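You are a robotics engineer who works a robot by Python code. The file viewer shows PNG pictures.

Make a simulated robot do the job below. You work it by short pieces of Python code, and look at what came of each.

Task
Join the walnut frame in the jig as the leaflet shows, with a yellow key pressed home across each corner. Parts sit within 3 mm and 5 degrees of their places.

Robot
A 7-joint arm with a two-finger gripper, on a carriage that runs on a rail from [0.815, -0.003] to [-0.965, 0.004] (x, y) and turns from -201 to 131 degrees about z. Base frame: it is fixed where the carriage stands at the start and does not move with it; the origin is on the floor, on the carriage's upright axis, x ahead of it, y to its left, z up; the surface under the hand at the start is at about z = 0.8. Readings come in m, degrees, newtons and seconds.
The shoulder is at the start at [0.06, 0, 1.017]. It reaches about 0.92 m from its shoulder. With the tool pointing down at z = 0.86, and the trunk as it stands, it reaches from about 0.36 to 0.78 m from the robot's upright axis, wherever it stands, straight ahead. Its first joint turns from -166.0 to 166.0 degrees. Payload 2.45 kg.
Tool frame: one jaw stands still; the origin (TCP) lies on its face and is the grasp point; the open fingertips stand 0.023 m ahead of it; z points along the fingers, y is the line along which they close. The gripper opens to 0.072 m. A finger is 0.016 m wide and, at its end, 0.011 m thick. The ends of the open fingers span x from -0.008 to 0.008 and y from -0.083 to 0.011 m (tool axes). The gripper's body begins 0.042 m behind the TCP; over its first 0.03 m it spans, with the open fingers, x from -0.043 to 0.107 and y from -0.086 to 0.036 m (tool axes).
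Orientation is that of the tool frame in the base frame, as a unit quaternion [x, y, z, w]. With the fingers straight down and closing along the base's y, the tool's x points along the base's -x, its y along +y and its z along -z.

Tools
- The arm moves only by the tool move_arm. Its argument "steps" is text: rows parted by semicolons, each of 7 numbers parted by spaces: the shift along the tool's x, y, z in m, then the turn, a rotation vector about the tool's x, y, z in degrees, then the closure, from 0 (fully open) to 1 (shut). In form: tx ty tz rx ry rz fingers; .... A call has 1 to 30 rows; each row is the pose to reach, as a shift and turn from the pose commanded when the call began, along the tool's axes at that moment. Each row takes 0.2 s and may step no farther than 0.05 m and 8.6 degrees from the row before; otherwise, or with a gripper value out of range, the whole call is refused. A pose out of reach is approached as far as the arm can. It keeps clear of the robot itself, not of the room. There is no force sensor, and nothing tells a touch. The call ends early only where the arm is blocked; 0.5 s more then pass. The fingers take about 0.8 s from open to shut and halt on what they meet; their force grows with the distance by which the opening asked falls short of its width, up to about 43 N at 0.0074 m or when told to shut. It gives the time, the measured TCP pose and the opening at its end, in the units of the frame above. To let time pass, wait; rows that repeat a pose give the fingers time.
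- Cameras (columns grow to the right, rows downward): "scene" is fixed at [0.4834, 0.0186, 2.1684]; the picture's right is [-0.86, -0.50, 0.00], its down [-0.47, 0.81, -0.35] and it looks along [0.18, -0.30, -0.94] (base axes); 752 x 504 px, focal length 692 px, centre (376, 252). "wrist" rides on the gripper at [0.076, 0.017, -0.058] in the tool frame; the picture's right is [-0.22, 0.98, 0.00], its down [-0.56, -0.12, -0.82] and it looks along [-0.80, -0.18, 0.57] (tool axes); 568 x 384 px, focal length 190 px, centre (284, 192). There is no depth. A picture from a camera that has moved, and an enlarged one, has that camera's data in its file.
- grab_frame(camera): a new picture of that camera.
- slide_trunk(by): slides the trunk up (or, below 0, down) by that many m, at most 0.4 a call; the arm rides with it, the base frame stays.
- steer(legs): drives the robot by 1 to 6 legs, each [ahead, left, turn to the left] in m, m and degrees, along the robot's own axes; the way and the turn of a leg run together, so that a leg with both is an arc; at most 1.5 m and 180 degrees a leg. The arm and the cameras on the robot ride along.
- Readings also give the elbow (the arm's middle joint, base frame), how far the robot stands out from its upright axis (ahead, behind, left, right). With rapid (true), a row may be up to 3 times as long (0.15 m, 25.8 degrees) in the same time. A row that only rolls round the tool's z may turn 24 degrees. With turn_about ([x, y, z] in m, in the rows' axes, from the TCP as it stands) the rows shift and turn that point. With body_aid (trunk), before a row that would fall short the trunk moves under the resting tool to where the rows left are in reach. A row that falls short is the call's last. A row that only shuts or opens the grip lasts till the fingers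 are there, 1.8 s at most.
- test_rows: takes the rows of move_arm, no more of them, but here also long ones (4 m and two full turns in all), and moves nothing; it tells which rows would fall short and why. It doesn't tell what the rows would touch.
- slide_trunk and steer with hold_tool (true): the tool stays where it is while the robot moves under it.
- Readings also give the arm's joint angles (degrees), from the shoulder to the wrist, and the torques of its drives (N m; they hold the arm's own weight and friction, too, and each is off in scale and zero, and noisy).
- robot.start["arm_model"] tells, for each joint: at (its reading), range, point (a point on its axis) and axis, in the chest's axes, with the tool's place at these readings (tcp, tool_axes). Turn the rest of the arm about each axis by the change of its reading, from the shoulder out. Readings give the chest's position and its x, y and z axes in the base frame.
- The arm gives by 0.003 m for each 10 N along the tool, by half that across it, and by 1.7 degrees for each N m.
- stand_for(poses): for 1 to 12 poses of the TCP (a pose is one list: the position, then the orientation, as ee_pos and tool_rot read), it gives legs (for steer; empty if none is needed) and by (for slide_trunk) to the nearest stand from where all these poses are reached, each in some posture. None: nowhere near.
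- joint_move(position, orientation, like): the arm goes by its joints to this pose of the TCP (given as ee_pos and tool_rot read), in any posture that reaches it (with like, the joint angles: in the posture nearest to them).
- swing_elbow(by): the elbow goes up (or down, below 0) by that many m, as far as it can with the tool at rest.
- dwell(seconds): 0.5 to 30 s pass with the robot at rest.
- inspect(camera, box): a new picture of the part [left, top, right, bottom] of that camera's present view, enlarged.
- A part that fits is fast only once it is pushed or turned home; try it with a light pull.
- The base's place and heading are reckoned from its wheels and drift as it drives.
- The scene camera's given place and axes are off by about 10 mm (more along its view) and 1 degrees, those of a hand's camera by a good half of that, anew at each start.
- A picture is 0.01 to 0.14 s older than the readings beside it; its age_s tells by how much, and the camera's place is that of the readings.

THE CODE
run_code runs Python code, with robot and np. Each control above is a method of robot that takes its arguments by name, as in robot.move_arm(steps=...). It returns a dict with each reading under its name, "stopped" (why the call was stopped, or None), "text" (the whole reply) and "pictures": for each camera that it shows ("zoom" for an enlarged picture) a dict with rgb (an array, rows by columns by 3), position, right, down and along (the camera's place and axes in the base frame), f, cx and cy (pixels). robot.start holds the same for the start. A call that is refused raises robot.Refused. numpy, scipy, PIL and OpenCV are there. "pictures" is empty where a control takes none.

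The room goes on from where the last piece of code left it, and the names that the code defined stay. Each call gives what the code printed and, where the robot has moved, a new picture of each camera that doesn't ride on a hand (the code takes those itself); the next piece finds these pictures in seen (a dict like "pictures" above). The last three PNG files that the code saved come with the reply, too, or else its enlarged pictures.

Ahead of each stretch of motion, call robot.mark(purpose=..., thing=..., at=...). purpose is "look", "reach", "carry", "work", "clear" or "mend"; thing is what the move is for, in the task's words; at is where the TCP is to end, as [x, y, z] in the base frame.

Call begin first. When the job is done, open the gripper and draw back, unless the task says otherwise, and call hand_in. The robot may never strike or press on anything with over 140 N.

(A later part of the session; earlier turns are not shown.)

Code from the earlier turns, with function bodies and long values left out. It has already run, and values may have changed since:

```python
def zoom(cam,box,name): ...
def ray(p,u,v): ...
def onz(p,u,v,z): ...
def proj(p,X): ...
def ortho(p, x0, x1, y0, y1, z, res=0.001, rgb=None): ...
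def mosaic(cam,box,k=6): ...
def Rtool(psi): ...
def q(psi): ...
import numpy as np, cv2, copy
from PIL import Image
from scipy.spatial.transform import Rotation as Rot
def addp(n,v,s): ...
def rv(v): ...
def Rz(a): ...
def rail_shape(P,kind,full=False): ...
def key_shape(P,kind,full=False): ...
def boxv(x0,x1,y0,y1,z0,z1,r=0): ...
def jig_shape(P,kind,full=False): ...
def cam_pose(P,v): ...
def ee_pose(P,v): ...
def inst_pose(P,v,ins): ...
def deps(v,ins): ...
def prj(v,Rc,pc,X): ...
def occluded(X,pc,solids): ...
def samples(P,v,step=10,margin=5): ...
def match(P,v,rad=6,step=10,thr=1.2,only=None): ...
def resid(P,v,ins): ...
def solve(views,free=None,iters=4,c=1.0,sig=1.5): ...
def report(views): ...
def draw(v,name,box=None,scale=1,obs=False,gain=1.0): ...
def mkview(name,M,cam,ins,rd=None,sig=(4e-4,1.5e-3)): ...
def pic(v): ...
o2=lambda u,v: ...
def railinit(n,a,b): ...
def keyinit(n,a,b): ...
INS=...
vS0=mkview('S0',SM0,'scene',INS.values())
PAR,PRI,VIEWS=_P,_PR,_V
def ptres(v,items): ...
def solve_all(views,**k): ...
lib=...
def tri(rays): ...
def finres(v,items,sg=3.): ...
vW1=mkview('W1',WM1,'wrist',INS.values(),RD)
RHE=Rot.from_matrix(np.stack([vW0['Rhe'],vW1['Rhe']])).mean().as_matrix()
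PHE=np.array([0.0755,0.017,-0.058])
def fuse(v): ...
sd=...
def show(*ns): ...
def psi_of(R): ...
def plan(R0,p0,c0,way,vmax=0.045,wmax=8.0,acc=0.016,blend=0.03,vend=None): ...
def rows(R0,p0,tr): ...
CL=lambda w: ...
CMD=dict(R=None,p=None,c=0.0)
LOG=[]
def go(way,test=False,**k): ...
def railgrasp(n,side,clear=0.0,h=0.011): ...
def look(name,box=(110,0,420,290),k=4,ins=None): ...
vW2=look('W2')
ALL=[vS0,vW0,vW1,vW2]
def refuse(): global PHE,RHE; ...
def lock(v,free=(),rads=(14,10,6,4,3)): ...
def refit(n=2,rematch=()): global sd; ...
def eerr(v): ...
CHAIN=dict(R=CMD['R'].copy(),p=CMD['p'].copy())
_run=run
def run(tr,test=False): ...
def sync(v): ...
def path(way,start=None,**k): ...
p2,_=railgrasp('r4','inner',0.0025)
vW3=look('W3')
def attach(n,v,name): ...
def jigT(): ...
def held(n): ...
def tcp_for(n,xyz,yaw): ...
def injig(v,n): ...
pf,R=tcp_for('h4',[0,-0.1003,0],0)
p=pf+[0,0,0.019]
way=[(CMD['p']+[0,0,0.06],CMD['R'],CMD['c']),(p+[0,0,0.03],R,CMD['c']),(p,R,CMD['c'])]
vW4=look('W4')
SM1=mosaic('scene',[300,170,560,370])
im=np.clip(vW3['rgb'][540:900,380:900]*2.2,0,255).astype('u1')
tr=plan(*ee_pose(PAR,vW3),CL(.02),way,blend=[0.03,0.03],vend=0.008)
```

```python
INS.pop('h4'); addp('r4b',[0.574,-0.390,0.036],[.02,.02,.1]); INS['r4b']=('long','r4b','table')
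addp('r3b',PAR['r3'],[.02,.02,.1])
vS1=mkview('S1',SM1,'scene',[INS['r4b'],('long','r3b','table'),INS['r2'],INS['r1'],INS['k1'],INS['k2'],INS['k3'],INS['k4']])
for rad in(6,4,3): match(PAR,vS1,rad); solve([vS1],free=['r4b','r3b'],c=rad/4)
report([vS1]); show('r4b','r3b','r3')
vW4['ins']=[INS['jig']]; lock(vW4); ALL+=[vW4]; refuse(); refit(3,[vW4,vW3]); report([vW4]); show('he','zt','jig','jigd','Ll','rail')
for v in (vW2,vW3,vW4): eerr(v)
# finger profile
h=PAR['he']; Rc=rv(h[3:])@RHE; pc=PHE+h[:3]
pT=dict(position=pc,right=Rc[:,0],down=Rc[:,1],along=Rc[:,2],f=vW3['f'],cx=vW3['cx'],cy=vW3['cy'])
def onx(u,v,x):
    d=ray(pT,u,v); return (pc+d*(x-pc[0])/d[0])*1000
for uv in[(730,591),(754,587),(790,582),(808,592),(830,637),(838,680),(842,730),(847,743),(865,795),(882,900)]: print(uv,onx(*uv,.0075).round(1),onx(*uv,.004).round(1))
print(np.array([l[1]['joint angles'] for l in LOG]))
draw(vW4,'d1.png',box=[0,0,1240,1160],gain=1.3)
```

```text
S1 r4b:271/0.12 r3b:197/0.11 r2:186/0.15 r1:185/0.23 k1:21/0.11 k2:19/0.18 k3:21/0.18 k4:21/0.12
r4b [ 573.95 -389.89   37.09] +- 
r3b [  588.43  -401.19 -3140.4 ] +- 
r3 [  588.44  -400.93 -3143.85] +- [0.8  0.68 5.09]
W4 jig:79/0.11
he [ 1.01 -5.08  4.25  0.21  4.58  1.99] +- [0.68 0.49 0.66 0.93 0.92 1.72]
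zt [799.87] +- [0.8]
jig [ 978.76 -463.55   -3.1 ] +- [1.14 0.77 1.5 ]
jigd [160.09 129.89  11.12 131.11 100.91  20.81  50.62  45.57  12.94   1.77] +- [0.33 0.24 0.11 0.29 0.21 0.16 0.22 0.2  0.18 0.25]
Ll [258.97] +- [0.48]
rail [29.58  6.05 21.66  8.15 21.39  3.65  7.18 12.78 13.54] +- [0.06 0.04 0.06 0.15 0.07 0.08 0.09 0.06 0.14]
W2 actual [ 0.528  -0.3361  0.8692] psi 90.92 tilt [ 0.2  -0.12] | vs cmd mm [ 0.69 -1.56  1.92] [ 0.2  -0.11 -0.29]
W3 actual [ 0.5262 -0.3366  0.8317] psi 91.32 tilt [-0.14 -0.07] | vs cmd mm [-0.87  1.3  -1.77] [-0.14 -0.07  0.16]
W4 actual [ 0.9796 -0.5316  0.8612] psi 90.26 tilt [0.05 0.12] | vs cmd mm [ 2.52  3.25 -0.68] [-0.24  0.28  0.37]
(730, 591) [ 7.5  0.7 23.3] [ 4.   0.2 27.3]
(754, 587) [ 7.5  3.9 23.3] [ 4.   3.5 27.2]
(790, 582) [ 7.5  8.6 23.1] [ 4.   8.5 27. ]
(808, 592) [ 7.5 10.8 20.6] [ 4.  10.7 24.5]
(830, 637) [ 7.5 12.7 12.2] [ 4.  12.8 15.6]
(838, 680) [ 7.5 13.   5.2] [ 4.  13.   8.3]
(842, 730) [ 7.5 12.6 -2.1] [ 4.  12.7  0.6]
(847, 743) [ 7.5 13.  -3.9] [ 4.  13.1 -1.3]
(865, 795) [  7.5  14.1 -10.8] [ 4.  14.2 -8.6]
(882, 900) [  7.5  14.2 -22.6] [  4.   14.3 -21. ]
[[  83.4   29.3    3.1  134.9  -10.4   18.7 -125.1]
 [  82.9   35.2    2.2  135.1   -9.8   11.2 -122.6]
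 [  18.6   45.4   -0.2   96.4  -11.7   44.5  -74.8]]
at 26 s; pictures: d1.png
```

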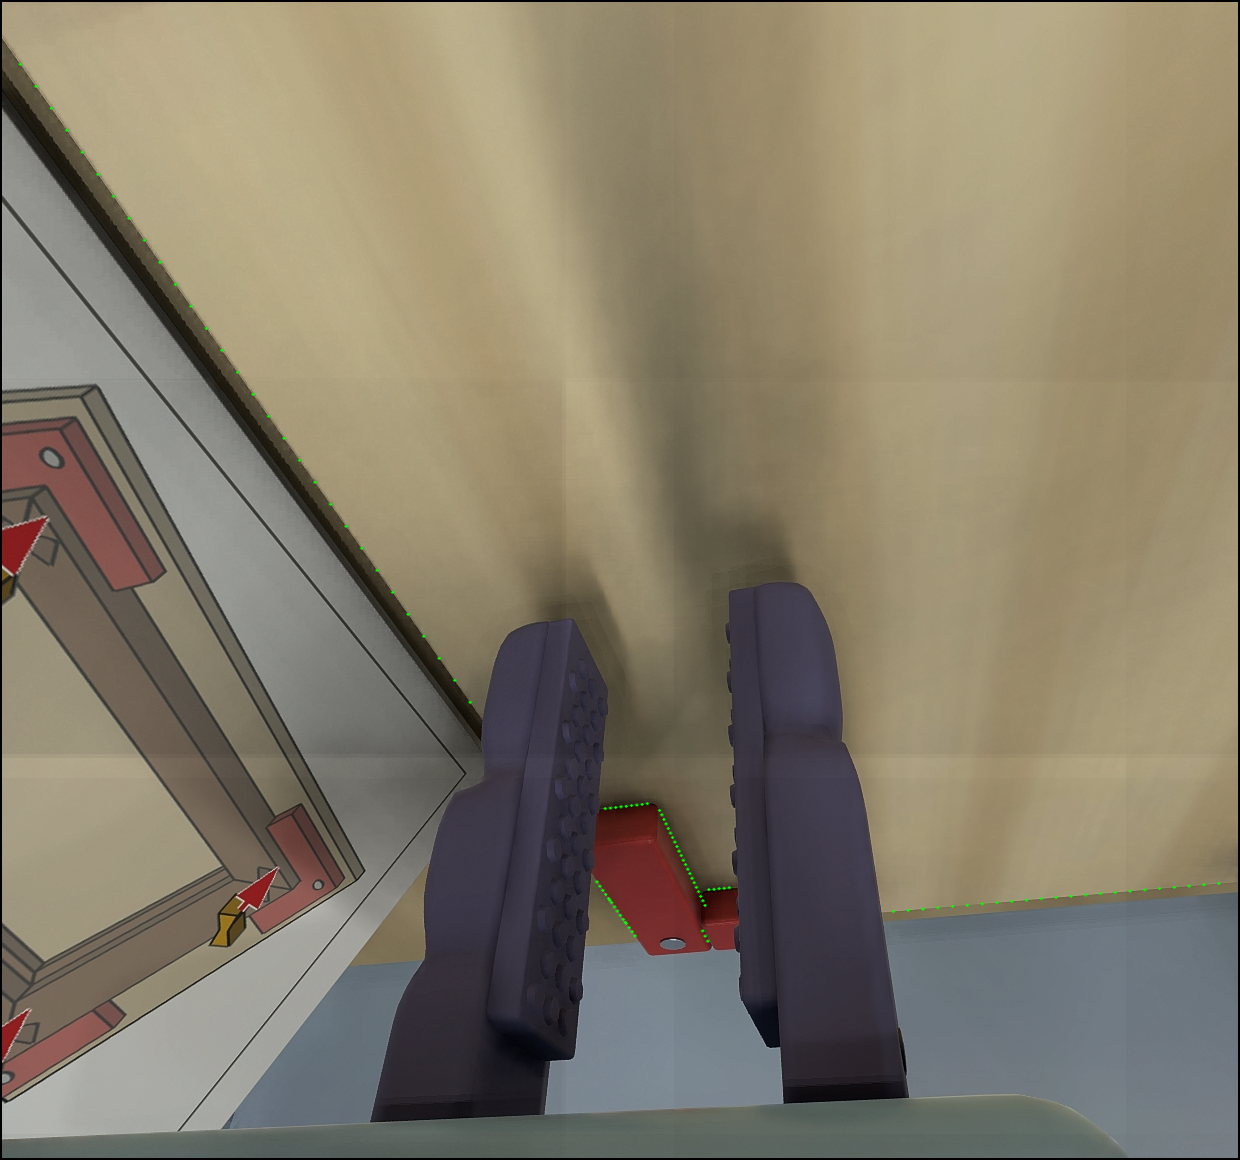

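```python
from scipy.optimize import least_squares
vW2['cmd']['chain']=(vW2['cmd']['R'],vW2['cmd']['p'])
R_1=np.array([[-1,-0.0031,-0.0011],[-0.0031,1,0.0036],[0.0011,0.0036,-1.]]); vW1['cmd']=dict(chain=(Rot.from_matrix(R_1@np.diag([1,1,1])).as_matrix(),np.array([0.5209,-0.3617,1.1211])))
OFF=np.zeros(6); PC=np.array([.75,-.45,.85])
def chain2w(R,p,x=None):
    x=OFF if x is None else x
    return rv(x[3:])@R,PC+rv(x[3:])@(p-PC)+x[:3]
def fitchain(vs,verbose=True):
    global OFF
    def f(x):
        o=[]
        for v in vs:
            R,p=chain2w(*v['cmd']['chain'],x); Ra,pa=ee_pose(PAR,v)
            o+=[*((pa-p)/1e-3),*(Rot.from_matrix(Ra@R.T).as_rotvec()/3e-3)]
        return np.array(o)
    s=least_squares(f,OFF,x_scale=1e-3,loss='soft_l1'); OFF=s.x
    if verbose:
        print('OFF',(OFF*1000).round(2))
        for v,r in zip(vs,f(OFF).reshape(-1,6)): print(v['name'],r[:3].round(2),np.degrees(r[3:]*3e-3).round(2))
FREEV=[vW1,vW2,vW3,vW4]; fitchain(FREEV)
```

```text
OFF [ 0.62  0.26  0.87 -0.02 -1.58  1.47]
W1 [-0.32  0.19 -0.32] [ 0.01  0.06 -0.05]
W2 [ 0.27 -1.49  1.4 ] [ 0.2  -0.02 -0.37]
W3 [-0.77 -0.12 -0.56] [ 0.02 -0.13 -0.23]
W4 [ 0.88  1.17 -0.02] [-0.24  0.13  0.13]
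at 26 s; pictures: none, as the robot has not moved
```

```python
INS.pop('r3'); INS['r3b']=('long','r3b','table'); ALL.append(vS1)
def syncchain():
    CMD['R'],CMD['p']=chain2w(CHAIN['R'],CHAIN['p'])
syncchain()
zt=PAR['zt'][0]; op=0.038; R=Rtool(90.5)
pe_=np.array([0.719,-0.3870+op,zt+0.012+0.023])
robot.mark(purpose='mend',thing='first long side of the walnut frame, which slipped out',at=[0.574,-0.348,float(zt+0.033)])
way=[(CMD['p']+[-0.02,0.014,0.02],CMD['R'],CL(op)),(pe_+[0.002,0.005,0.045],R,CL(op)),(pe_+[0.001,0.004,0.006],R,CL(op)),(pe_,R,CL(op))]
tr=path(way,blend=[0.02,0.025,0.005],vend=0.007); tr=[(a,b,CL(op)) for a,b,c in tr]
run(tr)
vW5=look('W5',box=(110,0,420,290)); lock(vW5); report([vW5]); eerr(vW5)
draw(vW5,'d1.png',box=[0,0,1240,1160],gain=1.3)
```

```text
n 13 t 29.5 stopped None pos [0.7175, -0.3497, 0.8359] err mm [-1.5 -0.7  1. ] deg [ 0.11  0.12 -0.16] grip 0.0379 
  q [48.7, 32.5, 0.4, 144.5, -9.2, 3.4, -85.5] tau [-0.99, -15.98, 0.07, -2.19, 0.06, -0.08, -0.14] []
raw (array([ 0.0744,  0.0164, -0.0581]), array([0.0014, 0.0004, 0.0016]))
W5 r2:86/0.26 jig:129/0.46 r4b:222/0.41 r3b:108/0.39
W5 actual [ 0.718  -0.3497  0.8347] psi 90.26 tilt [0.03 0.05] | vs cmd mm [-1.   -0.72 -0.18] [ 0.03  0.05 -0.24]
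at 29 s; pictures: scene, d1.png
```

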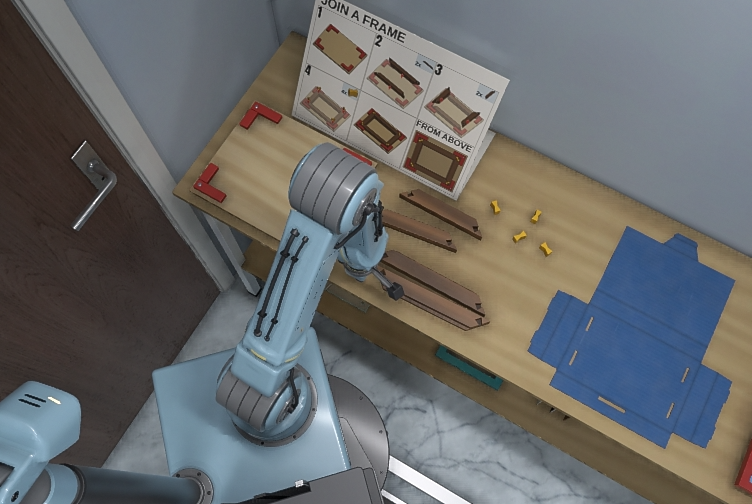

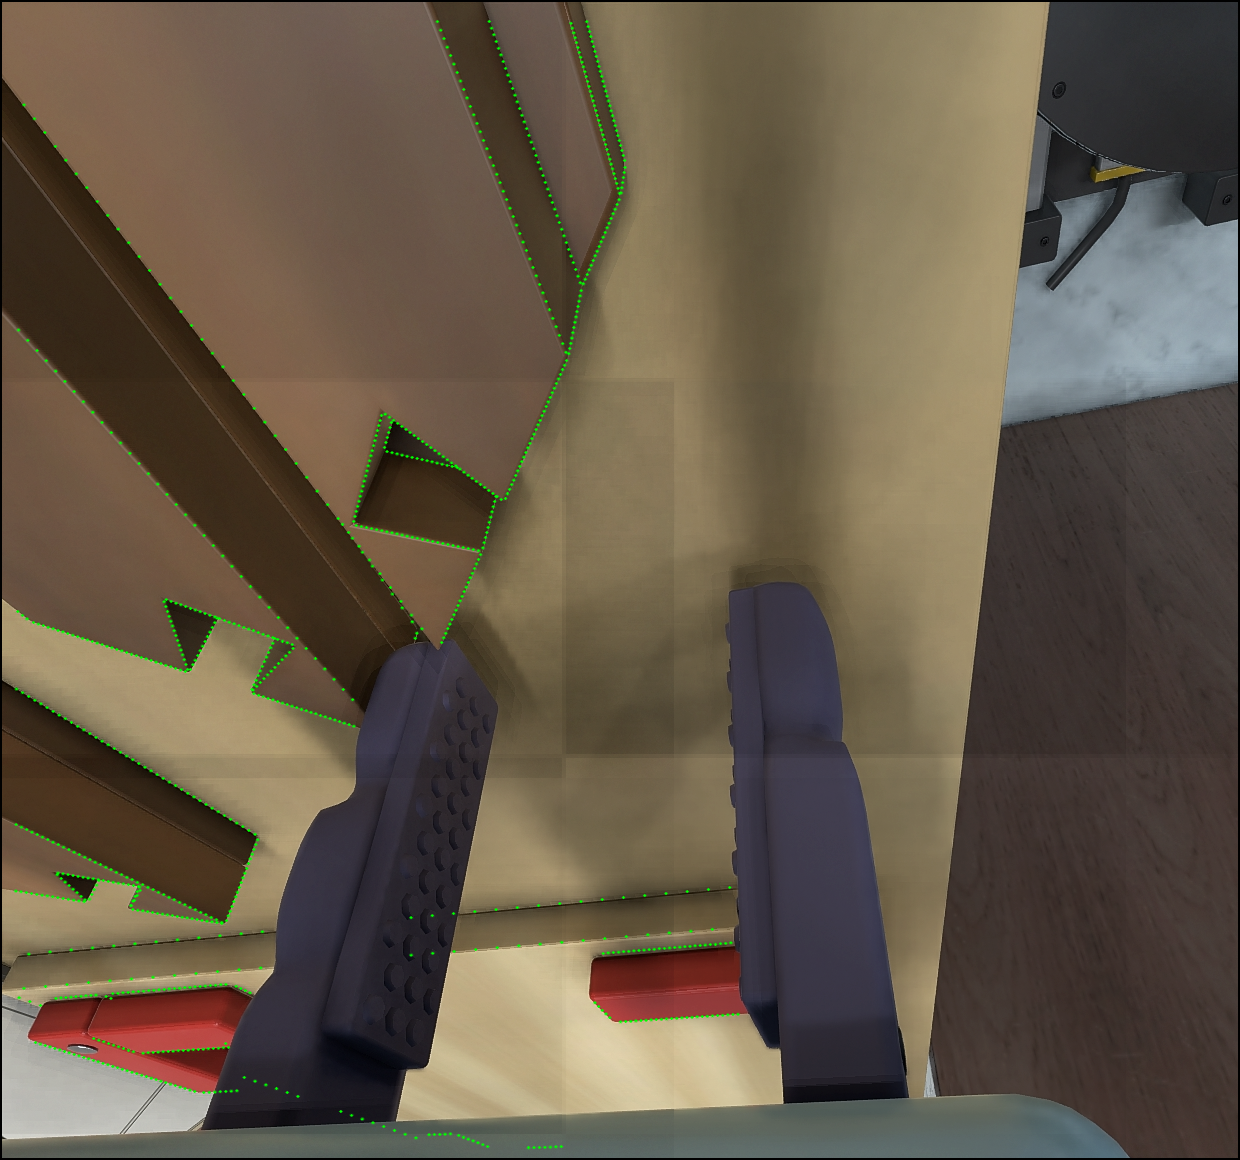

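```python
lib=lib.replace("m=((b[...,2]>b[...,0]+4)|(b.sum(2)<3)).astype('u1');","m=((b[...,2]>b[...,0]-2)|(b.sum(2)<3)).astype('u1'); m[max(int(M['cy']+M['f']*0.425),0):]|=np.uint8(cam=='wrist');")
exec(lib)
ALL.append(vW5); refit(2,[vW5]); eerr(vW5); FREEV.append(vW5); fitchain(FREEV); show('r4b','r3b','zt','he')
syncchain(); R=Rtool(91.5); zt=PAR['zt'][0]
pg=np.array([0.5725,-0.3850+op,zt+0.0105+0.023])
way=[(np.array([0.695,-0.3866+op,zt+0.035]),Rtool(90.7),CL(op)),(np.array([0.64,-0.3853+op,zt+0.035]),Rtool(91.),CL(op)),(pg,R,CL(op))]
tr=path(way,blend=0.01,vmax=0.022,acc=0.008); tr=[(a,b,CL(op)) for a,b,c in tr]
run(tr)
vW6=look('W6'); vW6['skip']=['r4b']; lock(vW6); vW6['skip']=[]
addp('r4c',PAR['r4b'],[.01,.01,.1]); INS.pop('r4b'); INS['r4c']=('long','r4c','table'); vW6['ins']=list(INS.values())
report([vW6]); eerr(vW6)
draw(vW6,'d1.png',box=[0,0,1240,1160],gain=1.3)
```

```text
W5 actual [ 0.7177 -0.3496  0.8351] psi 90.25 tilt [0.01 0.09] | vs cmd mm [-1.27 -0.63  0.19] [ 0.01  0.09 -0.25]
OFF [ 0.16 -0.11  1.02  0.08 -1.03  0.45]
W1 [-0.16  0.29 -0.61] [0.01 0.03 0.02]
W2 [ 0.54 -1.41  1.52] [ 0.21 -0.04 -0.31]
W3 [-0.49 -0.05 -0.4 ] [ 0.02 -0.15 -0.16]
W4 [1.29 1.72 0.03] [-0.23  0.1   0.21]
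W5 [-0.91 -0.3   0.03] [ 0.    0.06 -0.19]
r4b [ 573.73 -389.81   37.68] +- [0.73 0.55 1.49]
r3b [  588.17  -401.   -3139.43] +- [0.73 0.55 1.5 ]
zt [800.45] +- [0.75]
he [ 1.02 -5.03  4.27  0.43  4.41  2.28] +- [0.67 0.48 0.66 0.82 0.82 1.64]
n 10 t 31.9 stopped None pos [0.5708, -0.347, 0.8337] err mm [-1.7  0.  -0.3] deg [-0.    0.11 -0.24] grip 0.0379 
  q [77.1, 34.3, 4.0, 137.8, -19.1, 9.5, -105.3] tau [-1.1, -17.27, 0.47, -3.12, -0.17, -0.18, -0.21] []
raw (array([ 0.0748,  0.0157, -0.0582]), array([ 0.    , -0.0018, -0.001 ]))
W6 r2:78/0.31 r1:41/0.24 jig:28/0.07 r3b:80/0.08
W6 actual [ 0.5707 -0.347   0.8337] psi 91.31 tilt [0.   0.06] | vs cmd mm [-1.78 -0.04 -0.28] [ 0.    0.06 -0.19]
at 32 s; pictures: scene, d1.png
```

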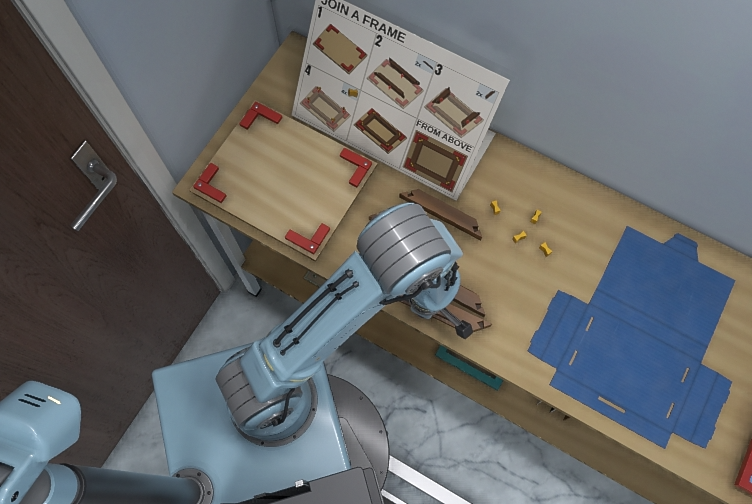

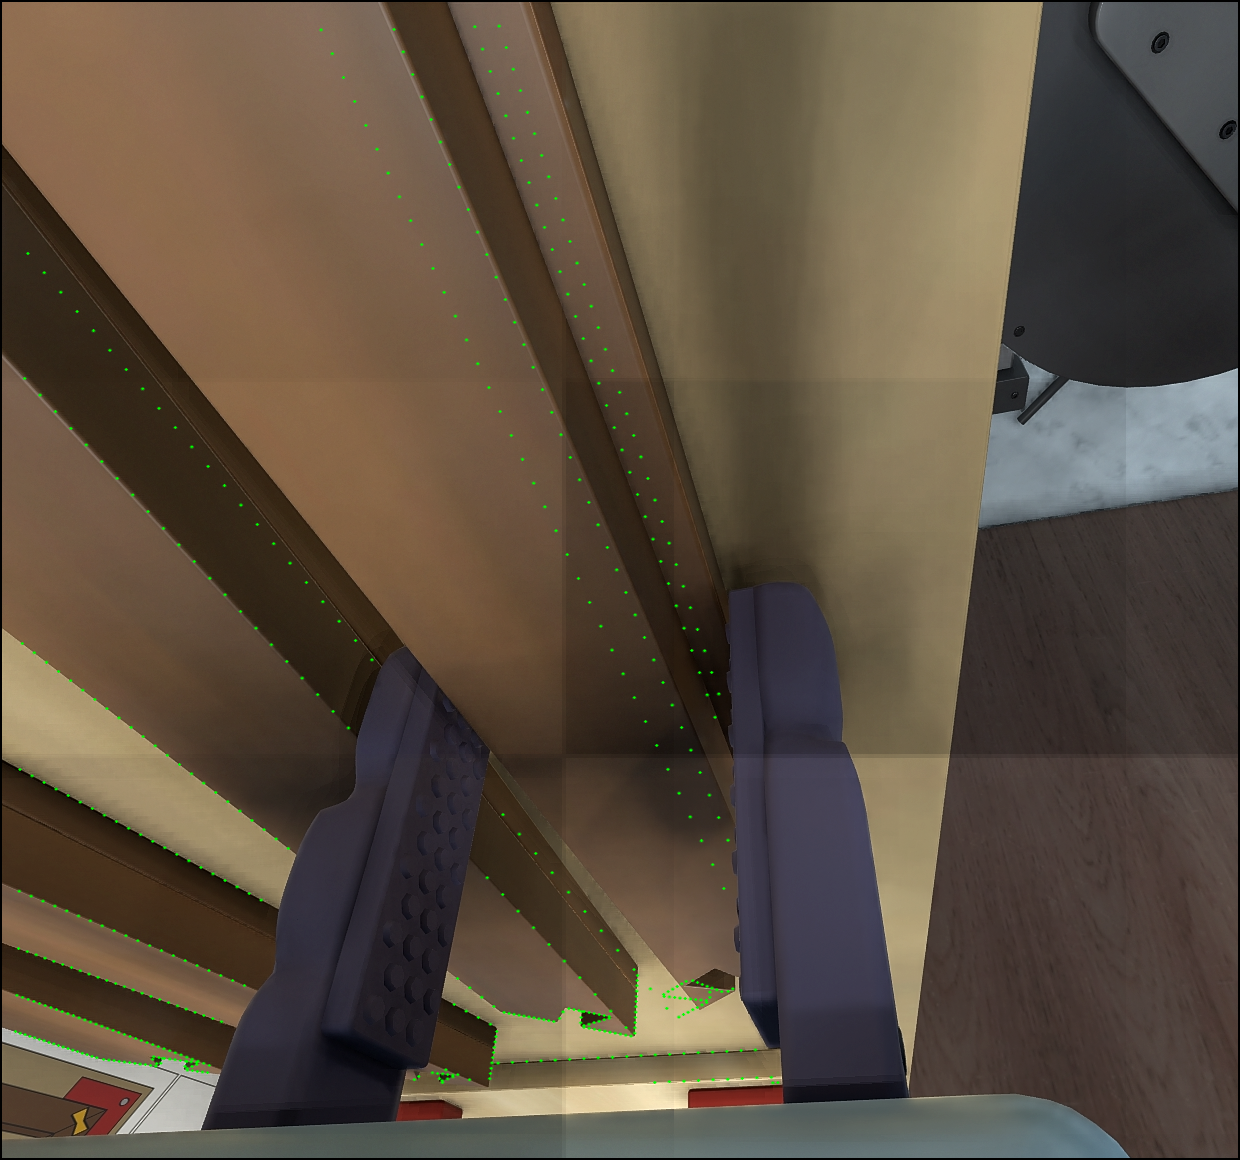

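```python
PAR['r4c'][:]=PAR['r4b']+[-0.004,0.005,0.0]
lock(vW6,free=['r4c'],rads=(20,14,10,6,4,3)); report([vW6]); print(PAR['r4c']); eerr(vW6)
draw(vW6,'d1.png',box=[0,0,1000,1160],gain=1.3,scale=.8)
```

```text
W6 r2:78/0.28 r1:41/0.29 jig:28/0.08 r3b:90/0.12 r4c:163/0.21
[ 0.5674 -0.3843  0.0574]
W6 actual [ 0.5708 -0.3472  0.8335] psi 91.33 tilt [-0.02  0.03] | vs cmd mm [-1.66 -0.19 -0.45] [-0.02  0.03 -0.17]
at 32 s; pictures: d1.png
```

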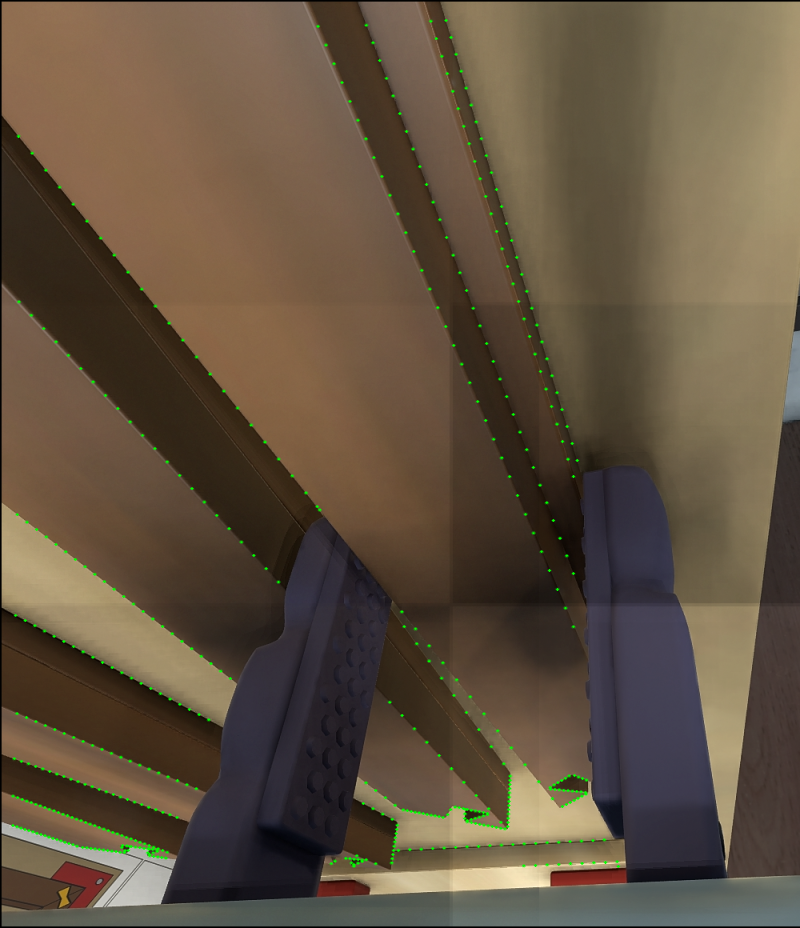

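```python
p=CMD['p']+[-0.004,0,0]; R=Rtool(92.0)
robot.mark(purpose='mend',thing='first long side of the walnut frame, which slipped out',at=[float(x) for x in p+[0,0,.012]])
run([(p,R,CL(op)),(p,R,1.0),(p+[0,0,.003],R,1.0),(p+[0,0,.009],R,1.0),(p+[0,0,.012],R,1.0)])
INS.pop('r4c'); addp('h4b',[0,-0.0296,0.033,0,0,0],[.004,.002,.004,.02,.02,.01]); INS['h4b']=('long','h4b','tool',Rtool(90).T)
vW7=look('W7'); vW7['skip']=['h4b']; lock(vW7); vW7['skip']=[]; lock(vW7,free=['h4b'],rads=(20,14,10,6,4,3)); report([vW7]); eerr(vW7); print(PAR['h4b']*1000)
draw(vW7,'d1.png',box=[0,0,1240,1160],gain=1.3)
```

```text
n 5 t 33.6 stopped None pos [0.5673, -0.3465, 0.8458] err mm [-1.2  0.5 -0.2] deg [ 0.    0.   -0.05] grip 0.0294 
  q [78.8, 32.4, 5.5, 137.6, -20.0, 12.1, -106.7] tau [-0.22, -16.95, 1.1, -3.25, -0.08, -0.03, -0.19] []
raw (array([ 0.0739,  0.0154, -0.0583]), array([-0.0007,  0.0012,  0.0026]))
W7 r2:87/0.26 r1:50/0.23 jig:43/0.16 r3b:106/0.14 h4b:142/0.30
W7 actual [ 0.5677 -0.3464  0.846 ] psi 91.84 tilt [0.   0.11] | vs cmd mm [-0.84  0.56  0.03] [ 0.    0.11 -0.16]
[  1.3385 -29.4511  32.4595  -2.6104   1.7304 -11.8257]
at 34 s; pictures: scene, d1.png
```

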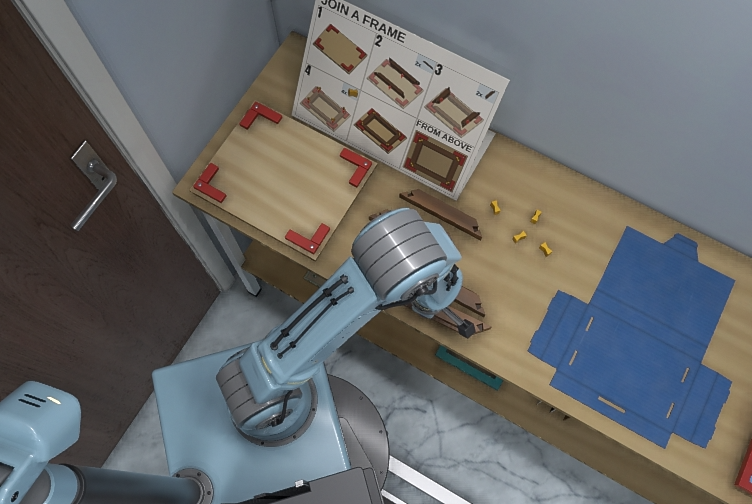

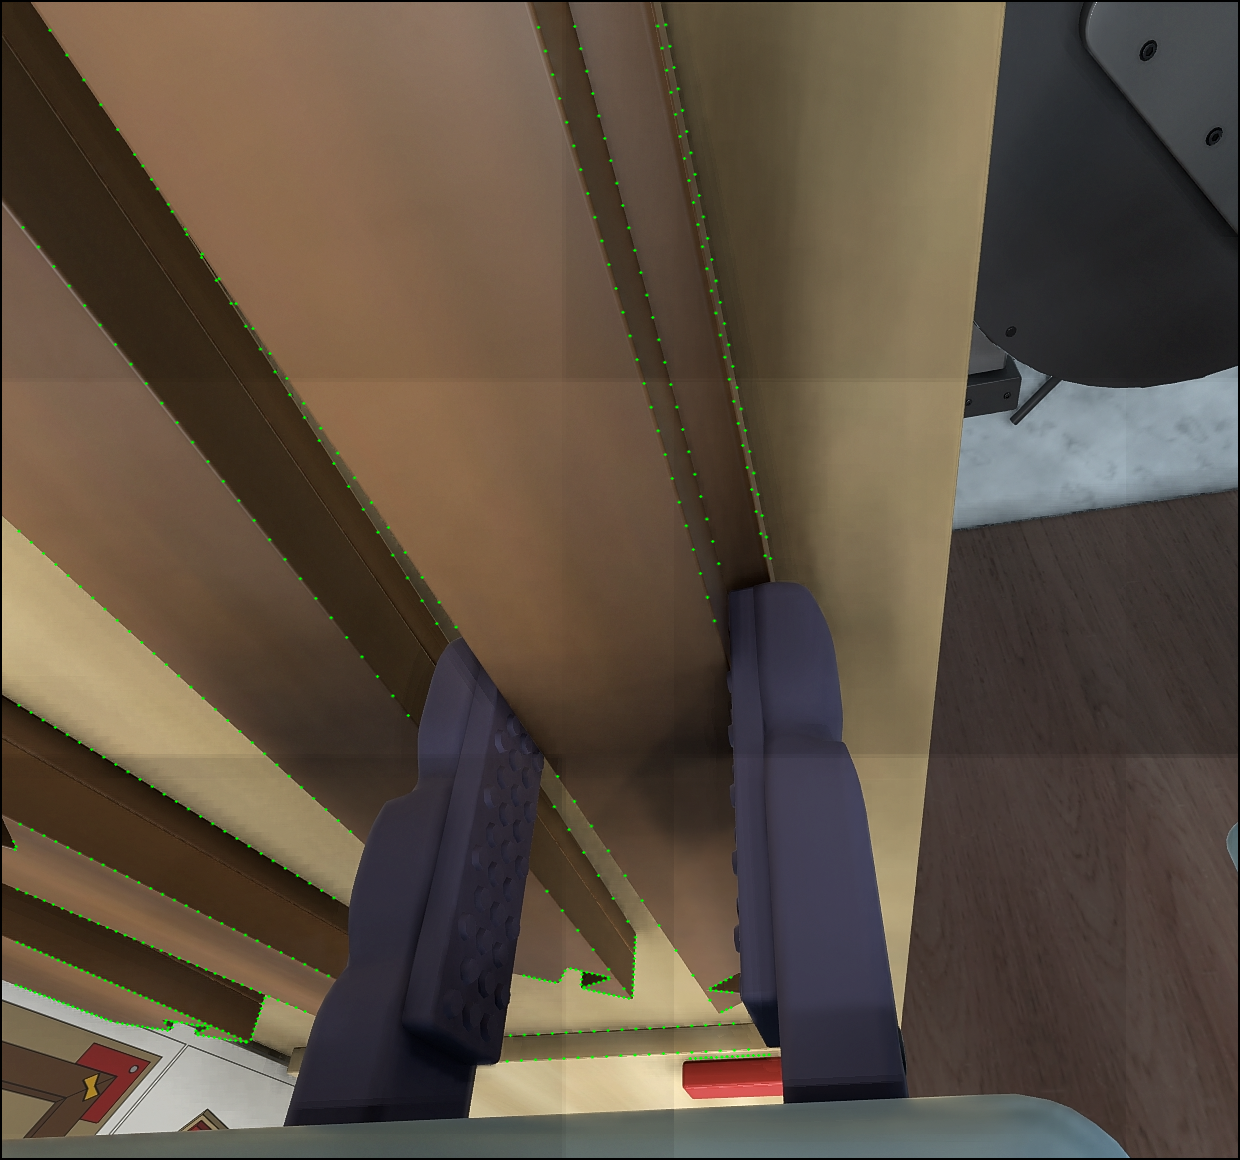

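```python
ALL+=[vW6,vW7]; refit(2,[vW6,vW7]); FREEV+=[vW6,vW7]; fitchain(FREEV,False); syncchain(); show('h4b','jig','zt')
pf,R=tcp_for('h4b',[0,-0.1002,0],0); p=pf+[0,0,0.017]; print(p,psi_of(R))
zc=PAR['zt'][0]+0.037+0.0325
way=[(np.array([*CMD['p'][:2],zc]),CMD['R'],1.),(np.array([0.80,-0.365,zc]),R,1.),(np.array([*p[:2],zc]),R,1.),(p,R,1.)]
tr=path(way,blend=[0.012,0.1,0.008],vmax=0.032,acc=0.008,vend=0.006); run(tr,test=True)
robot.mark(purpose='carry',thing='first long side of the walnut frame',at=[float(x) for x in pf])
run(tr)
vW8=look('W8'); draw(vW8,'d1.png',box=[0,0,1240,1160],gain=1.3)
```

```text
h4b [  1.25 -29.53  32.56  -2.5    1.6  -12.01] +- [1.34 0.44 0.64 2.07 2.77 2.05]
jig [ 978.03 -463.66   -3.19] +- [0.95 0.7  1.41]
zt [800.38] +- [0.69]
[ 0.9794 -0.5343  0.8609] 89.12921973925573
21 every row is in reach
n 21 t 38.2 stopped None pos [0.9788, -0.534, 0.8577] err mm [-0.6  0.3 -3.2] deg [-0.09 -0.02  0.07] grip 0.0294 
  q [19.5, 45.8, 0.8, 96.5, -12.2, 43.4, -72.8] tau [-0.7, -24.51, 0.44, -7.2, -0.03, -0.24, -0.12] []
raw (array([ 0.0743,  0.0179, -0.0604]), array([ 0.0016, -0.002 , -0.0005]))
at 38 s; pictures: scene, d1.png
```

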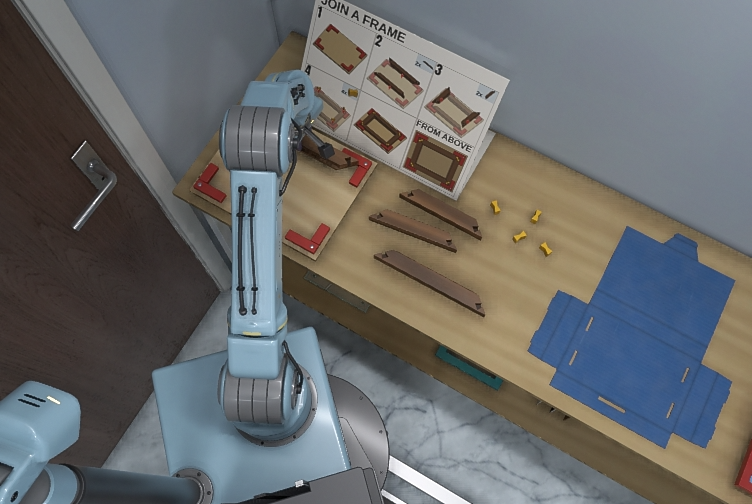

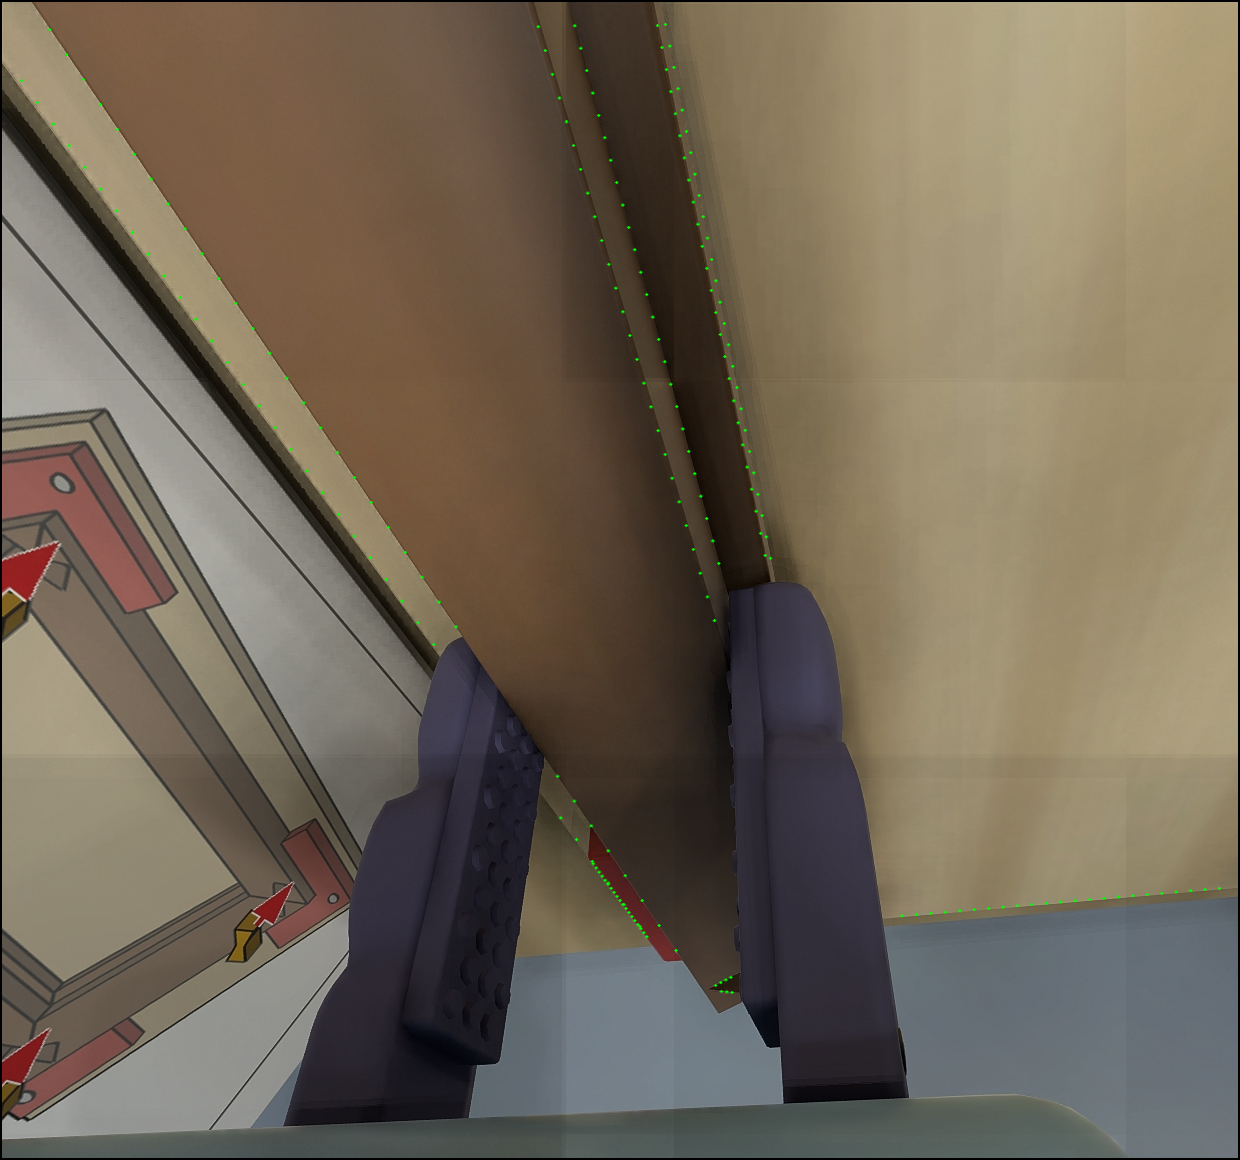

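```python
lib=lib.replace("d=P['ee_'+v['name']]","d=P['ee_'+v.get('een',v['name'])]").replace("d+=['ee_'+v['name']]","d+=['ee_'+v.get('een',v['name'])]")
exec(lib)
def slook(name,vw=None,box=(180,90,390,270),ins=None):
    M=mosaic('scene',list(box)); v=mkview(name,M,'scene',INS.values() if ins is None else ins)
    if vw is not None: v['een']=vw['name']; v['Re'],v['pe']=vw['Re'],vw['pe']; vw.setdefault('twins',[]).append(v)
    # mask the gripper's dark parts and the arm, generously
    b=cv2.GaussianBlur(M['rgb'].astype('f4'),(0,0),2.5); m=((b[...,2]>b[...,0]-4)).astype('u1'); m=cv2.morphologyEx(m,cv2.MORPH_OPEN,np.ones((13,13),'u1'))
    v['mask']=cv2.dilate(m,np.ones((21,21),'u1'))>0
    return v
_fuse=fuse
def fuse(v):
    _fuse(v)
    for t in v.get('twins',[]): t['Re'],t['pe']=v['Re'],v['pe']
vW8=look('W8',box=(20,0,560,285),k=4)
vS8=slook('S8',vW8)
def lock2(vs,free=(),rads=(10,6,4,3)):
    global sd
    for rad in rads:
        for v in vs: match(PAR,v,rad)
        sd=solve(vs,free=['ee_'+vs[0]['name'],*free],c=rad/4,iters=3)
lock2([vW8,vS8]); ALL+=[vW8,vS8]; refit(2,[vW8,vS8]); report([vW7,vW8,vS8]); eerr(vW8); show('h4b','jig','ee_W8','Ll','jigd'); injig(vW8,'h4b')
draw(vW8,'d1.png',box=[0,0,2160,1140],gain=1.3,scale=.7); draw(vS8,'d2.png',box=[700,200,1220,620],scale=2.2,gain=1.3)
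```

```text
raw (array([ 0.0743,  0.0179, -0.0604]), array([ 0.0016, -0.002 , -0.0005]))
W7 r2:87/0.21 r1:50/0.23 jig:43/0.17 r3b:106/0.09 h4b:142/0.38
W8 jig:140/0.37 h4b:139/0.35
S8 r2:40/0.07 jig:334/0.12 r3b:32/0.17 h4b:106/0.24
W8 actual [ 0.9786 -0.5332  0.8586] psi 89.20 tilt [-0.29 -0.21] | vs cmd mm [-0.78  1.03 -2.31] [-0.14 -0.12  0.08]
h4b [  1.46 -29.52  32.55  -1.62   0.97 -12.37] +- [0.71 0.44 0.63 1.88 1.29 1.4 ]
jig [ 978.49 -463.77   -3.14] +- [0.79 0.6  1.11]
ee_W8 [-0.24  0.15 -0.31 -0.14 -0.79 -0.12] +- [0.47 0.42 0.26 0.96 1.05 0.95]
Ll [259.01] +- [0.3]
jigd [160.06 129.84  11.01 131.08 100.8   20.82  50.59  45.51  12.92   1.7 ] +- [0.2  0.15 0.07 0.18 0.14 0.11 0.15 0.14 0.1  0.19]
h4b in jig mm [ -1.35 -99.13  14.83] yaw 0.09 tilt(own x,y) [-0.19 -0.16]
at 38 s; pictures: d1.png, d2.png
```

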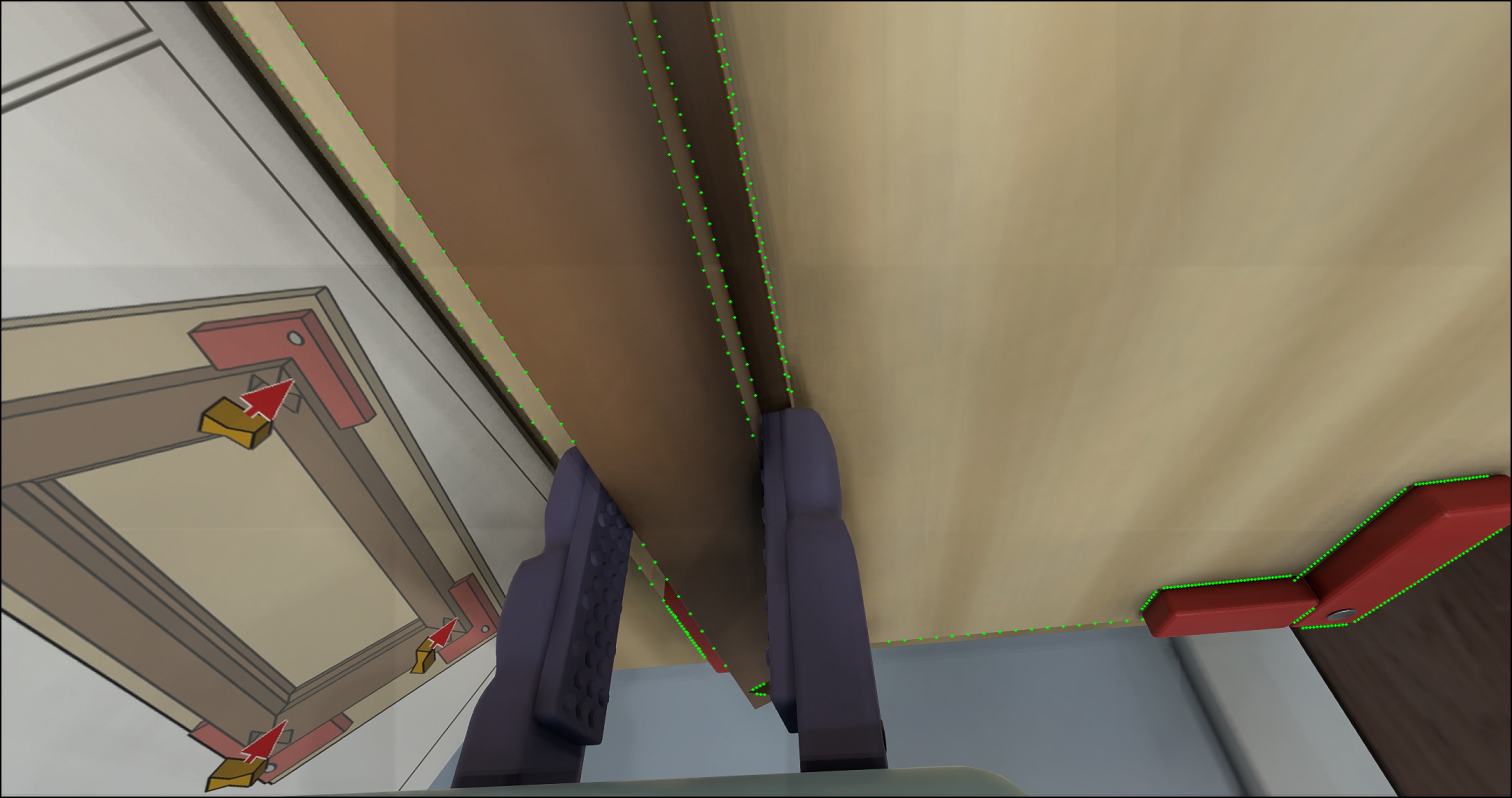

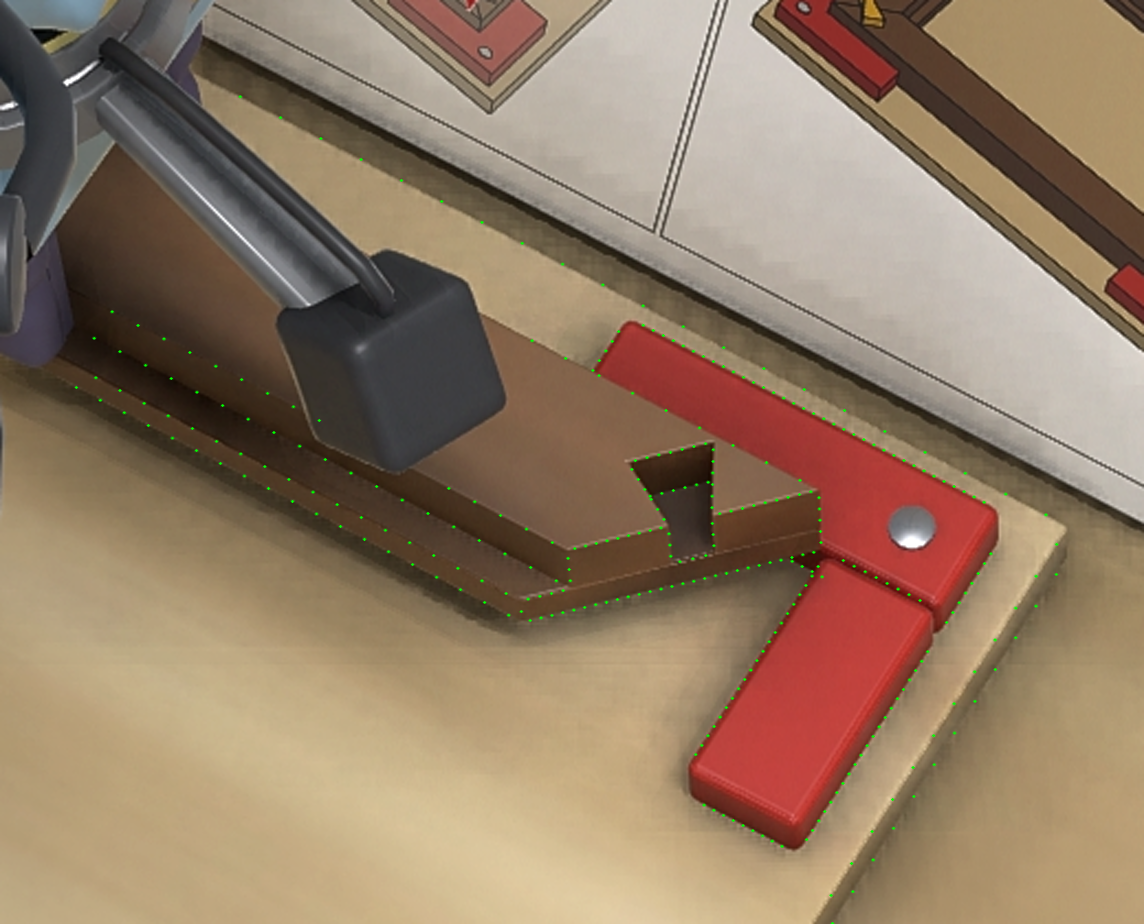

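```python
sync(vW8)
p1,R=tcp_for('h4b',[0,-0.0995,0.0135],0); p2,_=tcp_for('h4b',[0,-0.1001,0.002],0)
run(path([(p1,R,1.),(p2,R,1.)],blend=0.002,vmax=0.005,acc=0.003))
def both(n,wbox=(20,0,560,285),sbox=(180,90,390,270),free=(),rads=(10,6,4,3)):
    vw=look('W%d'%n,box=wbox); vs=slook('S%d'%n,vw,sbox); lock2([vw,vs],free,rads); report([vw,vs]); eerr(vw); return vw,vs
vW9,vS9=both(9); injig(vW9,'h4b')
draw(vW9,'d1.png',box=[0,0,2160,1140],gain=1.3,scale=.6); draw(vS9,'d2.png',box=[700,200,1220,620],scale=2.2,gain=1.3)
```

```text
n 5 t 39.5 stopped None pos [0.9805, -0.5342, 0.8475] err mm [0.4 0.1 1.6] deg [ 0.09  0.17 -0.03] grip 0.0294 
  q [19.3, 47.2, 0.8, 95.8, -12.2, 43.1, -72.6] tau [-0.34, -23.91, 0.18, -7.2, -0.14, -0.08, -0.24] []
raw (array([ 0.0746,  0.0166, -0.0589]), array([-0.0033, -0.0007, -0.0015]))
W9 jig:120/0.26 h4b:140/0.73
S9 r2:40/0.06 jig:335/0.13 r3b:32/0.15 h4b:103/0.24
W9 actual [ 0.9802 -0.5339  0.8479] psi 89.14 tilt [0.1  0.08] | vs cmd mm [0.09 0.46 2.1 ] [0.19 0.14 0.02]
h4b in jig mm [  0.03 -99.53   4.01] yaw 0.02 tilt(own x,y) [0.19 0.14]
at 40 s; pictures: scene, d1.png, d2.png
```

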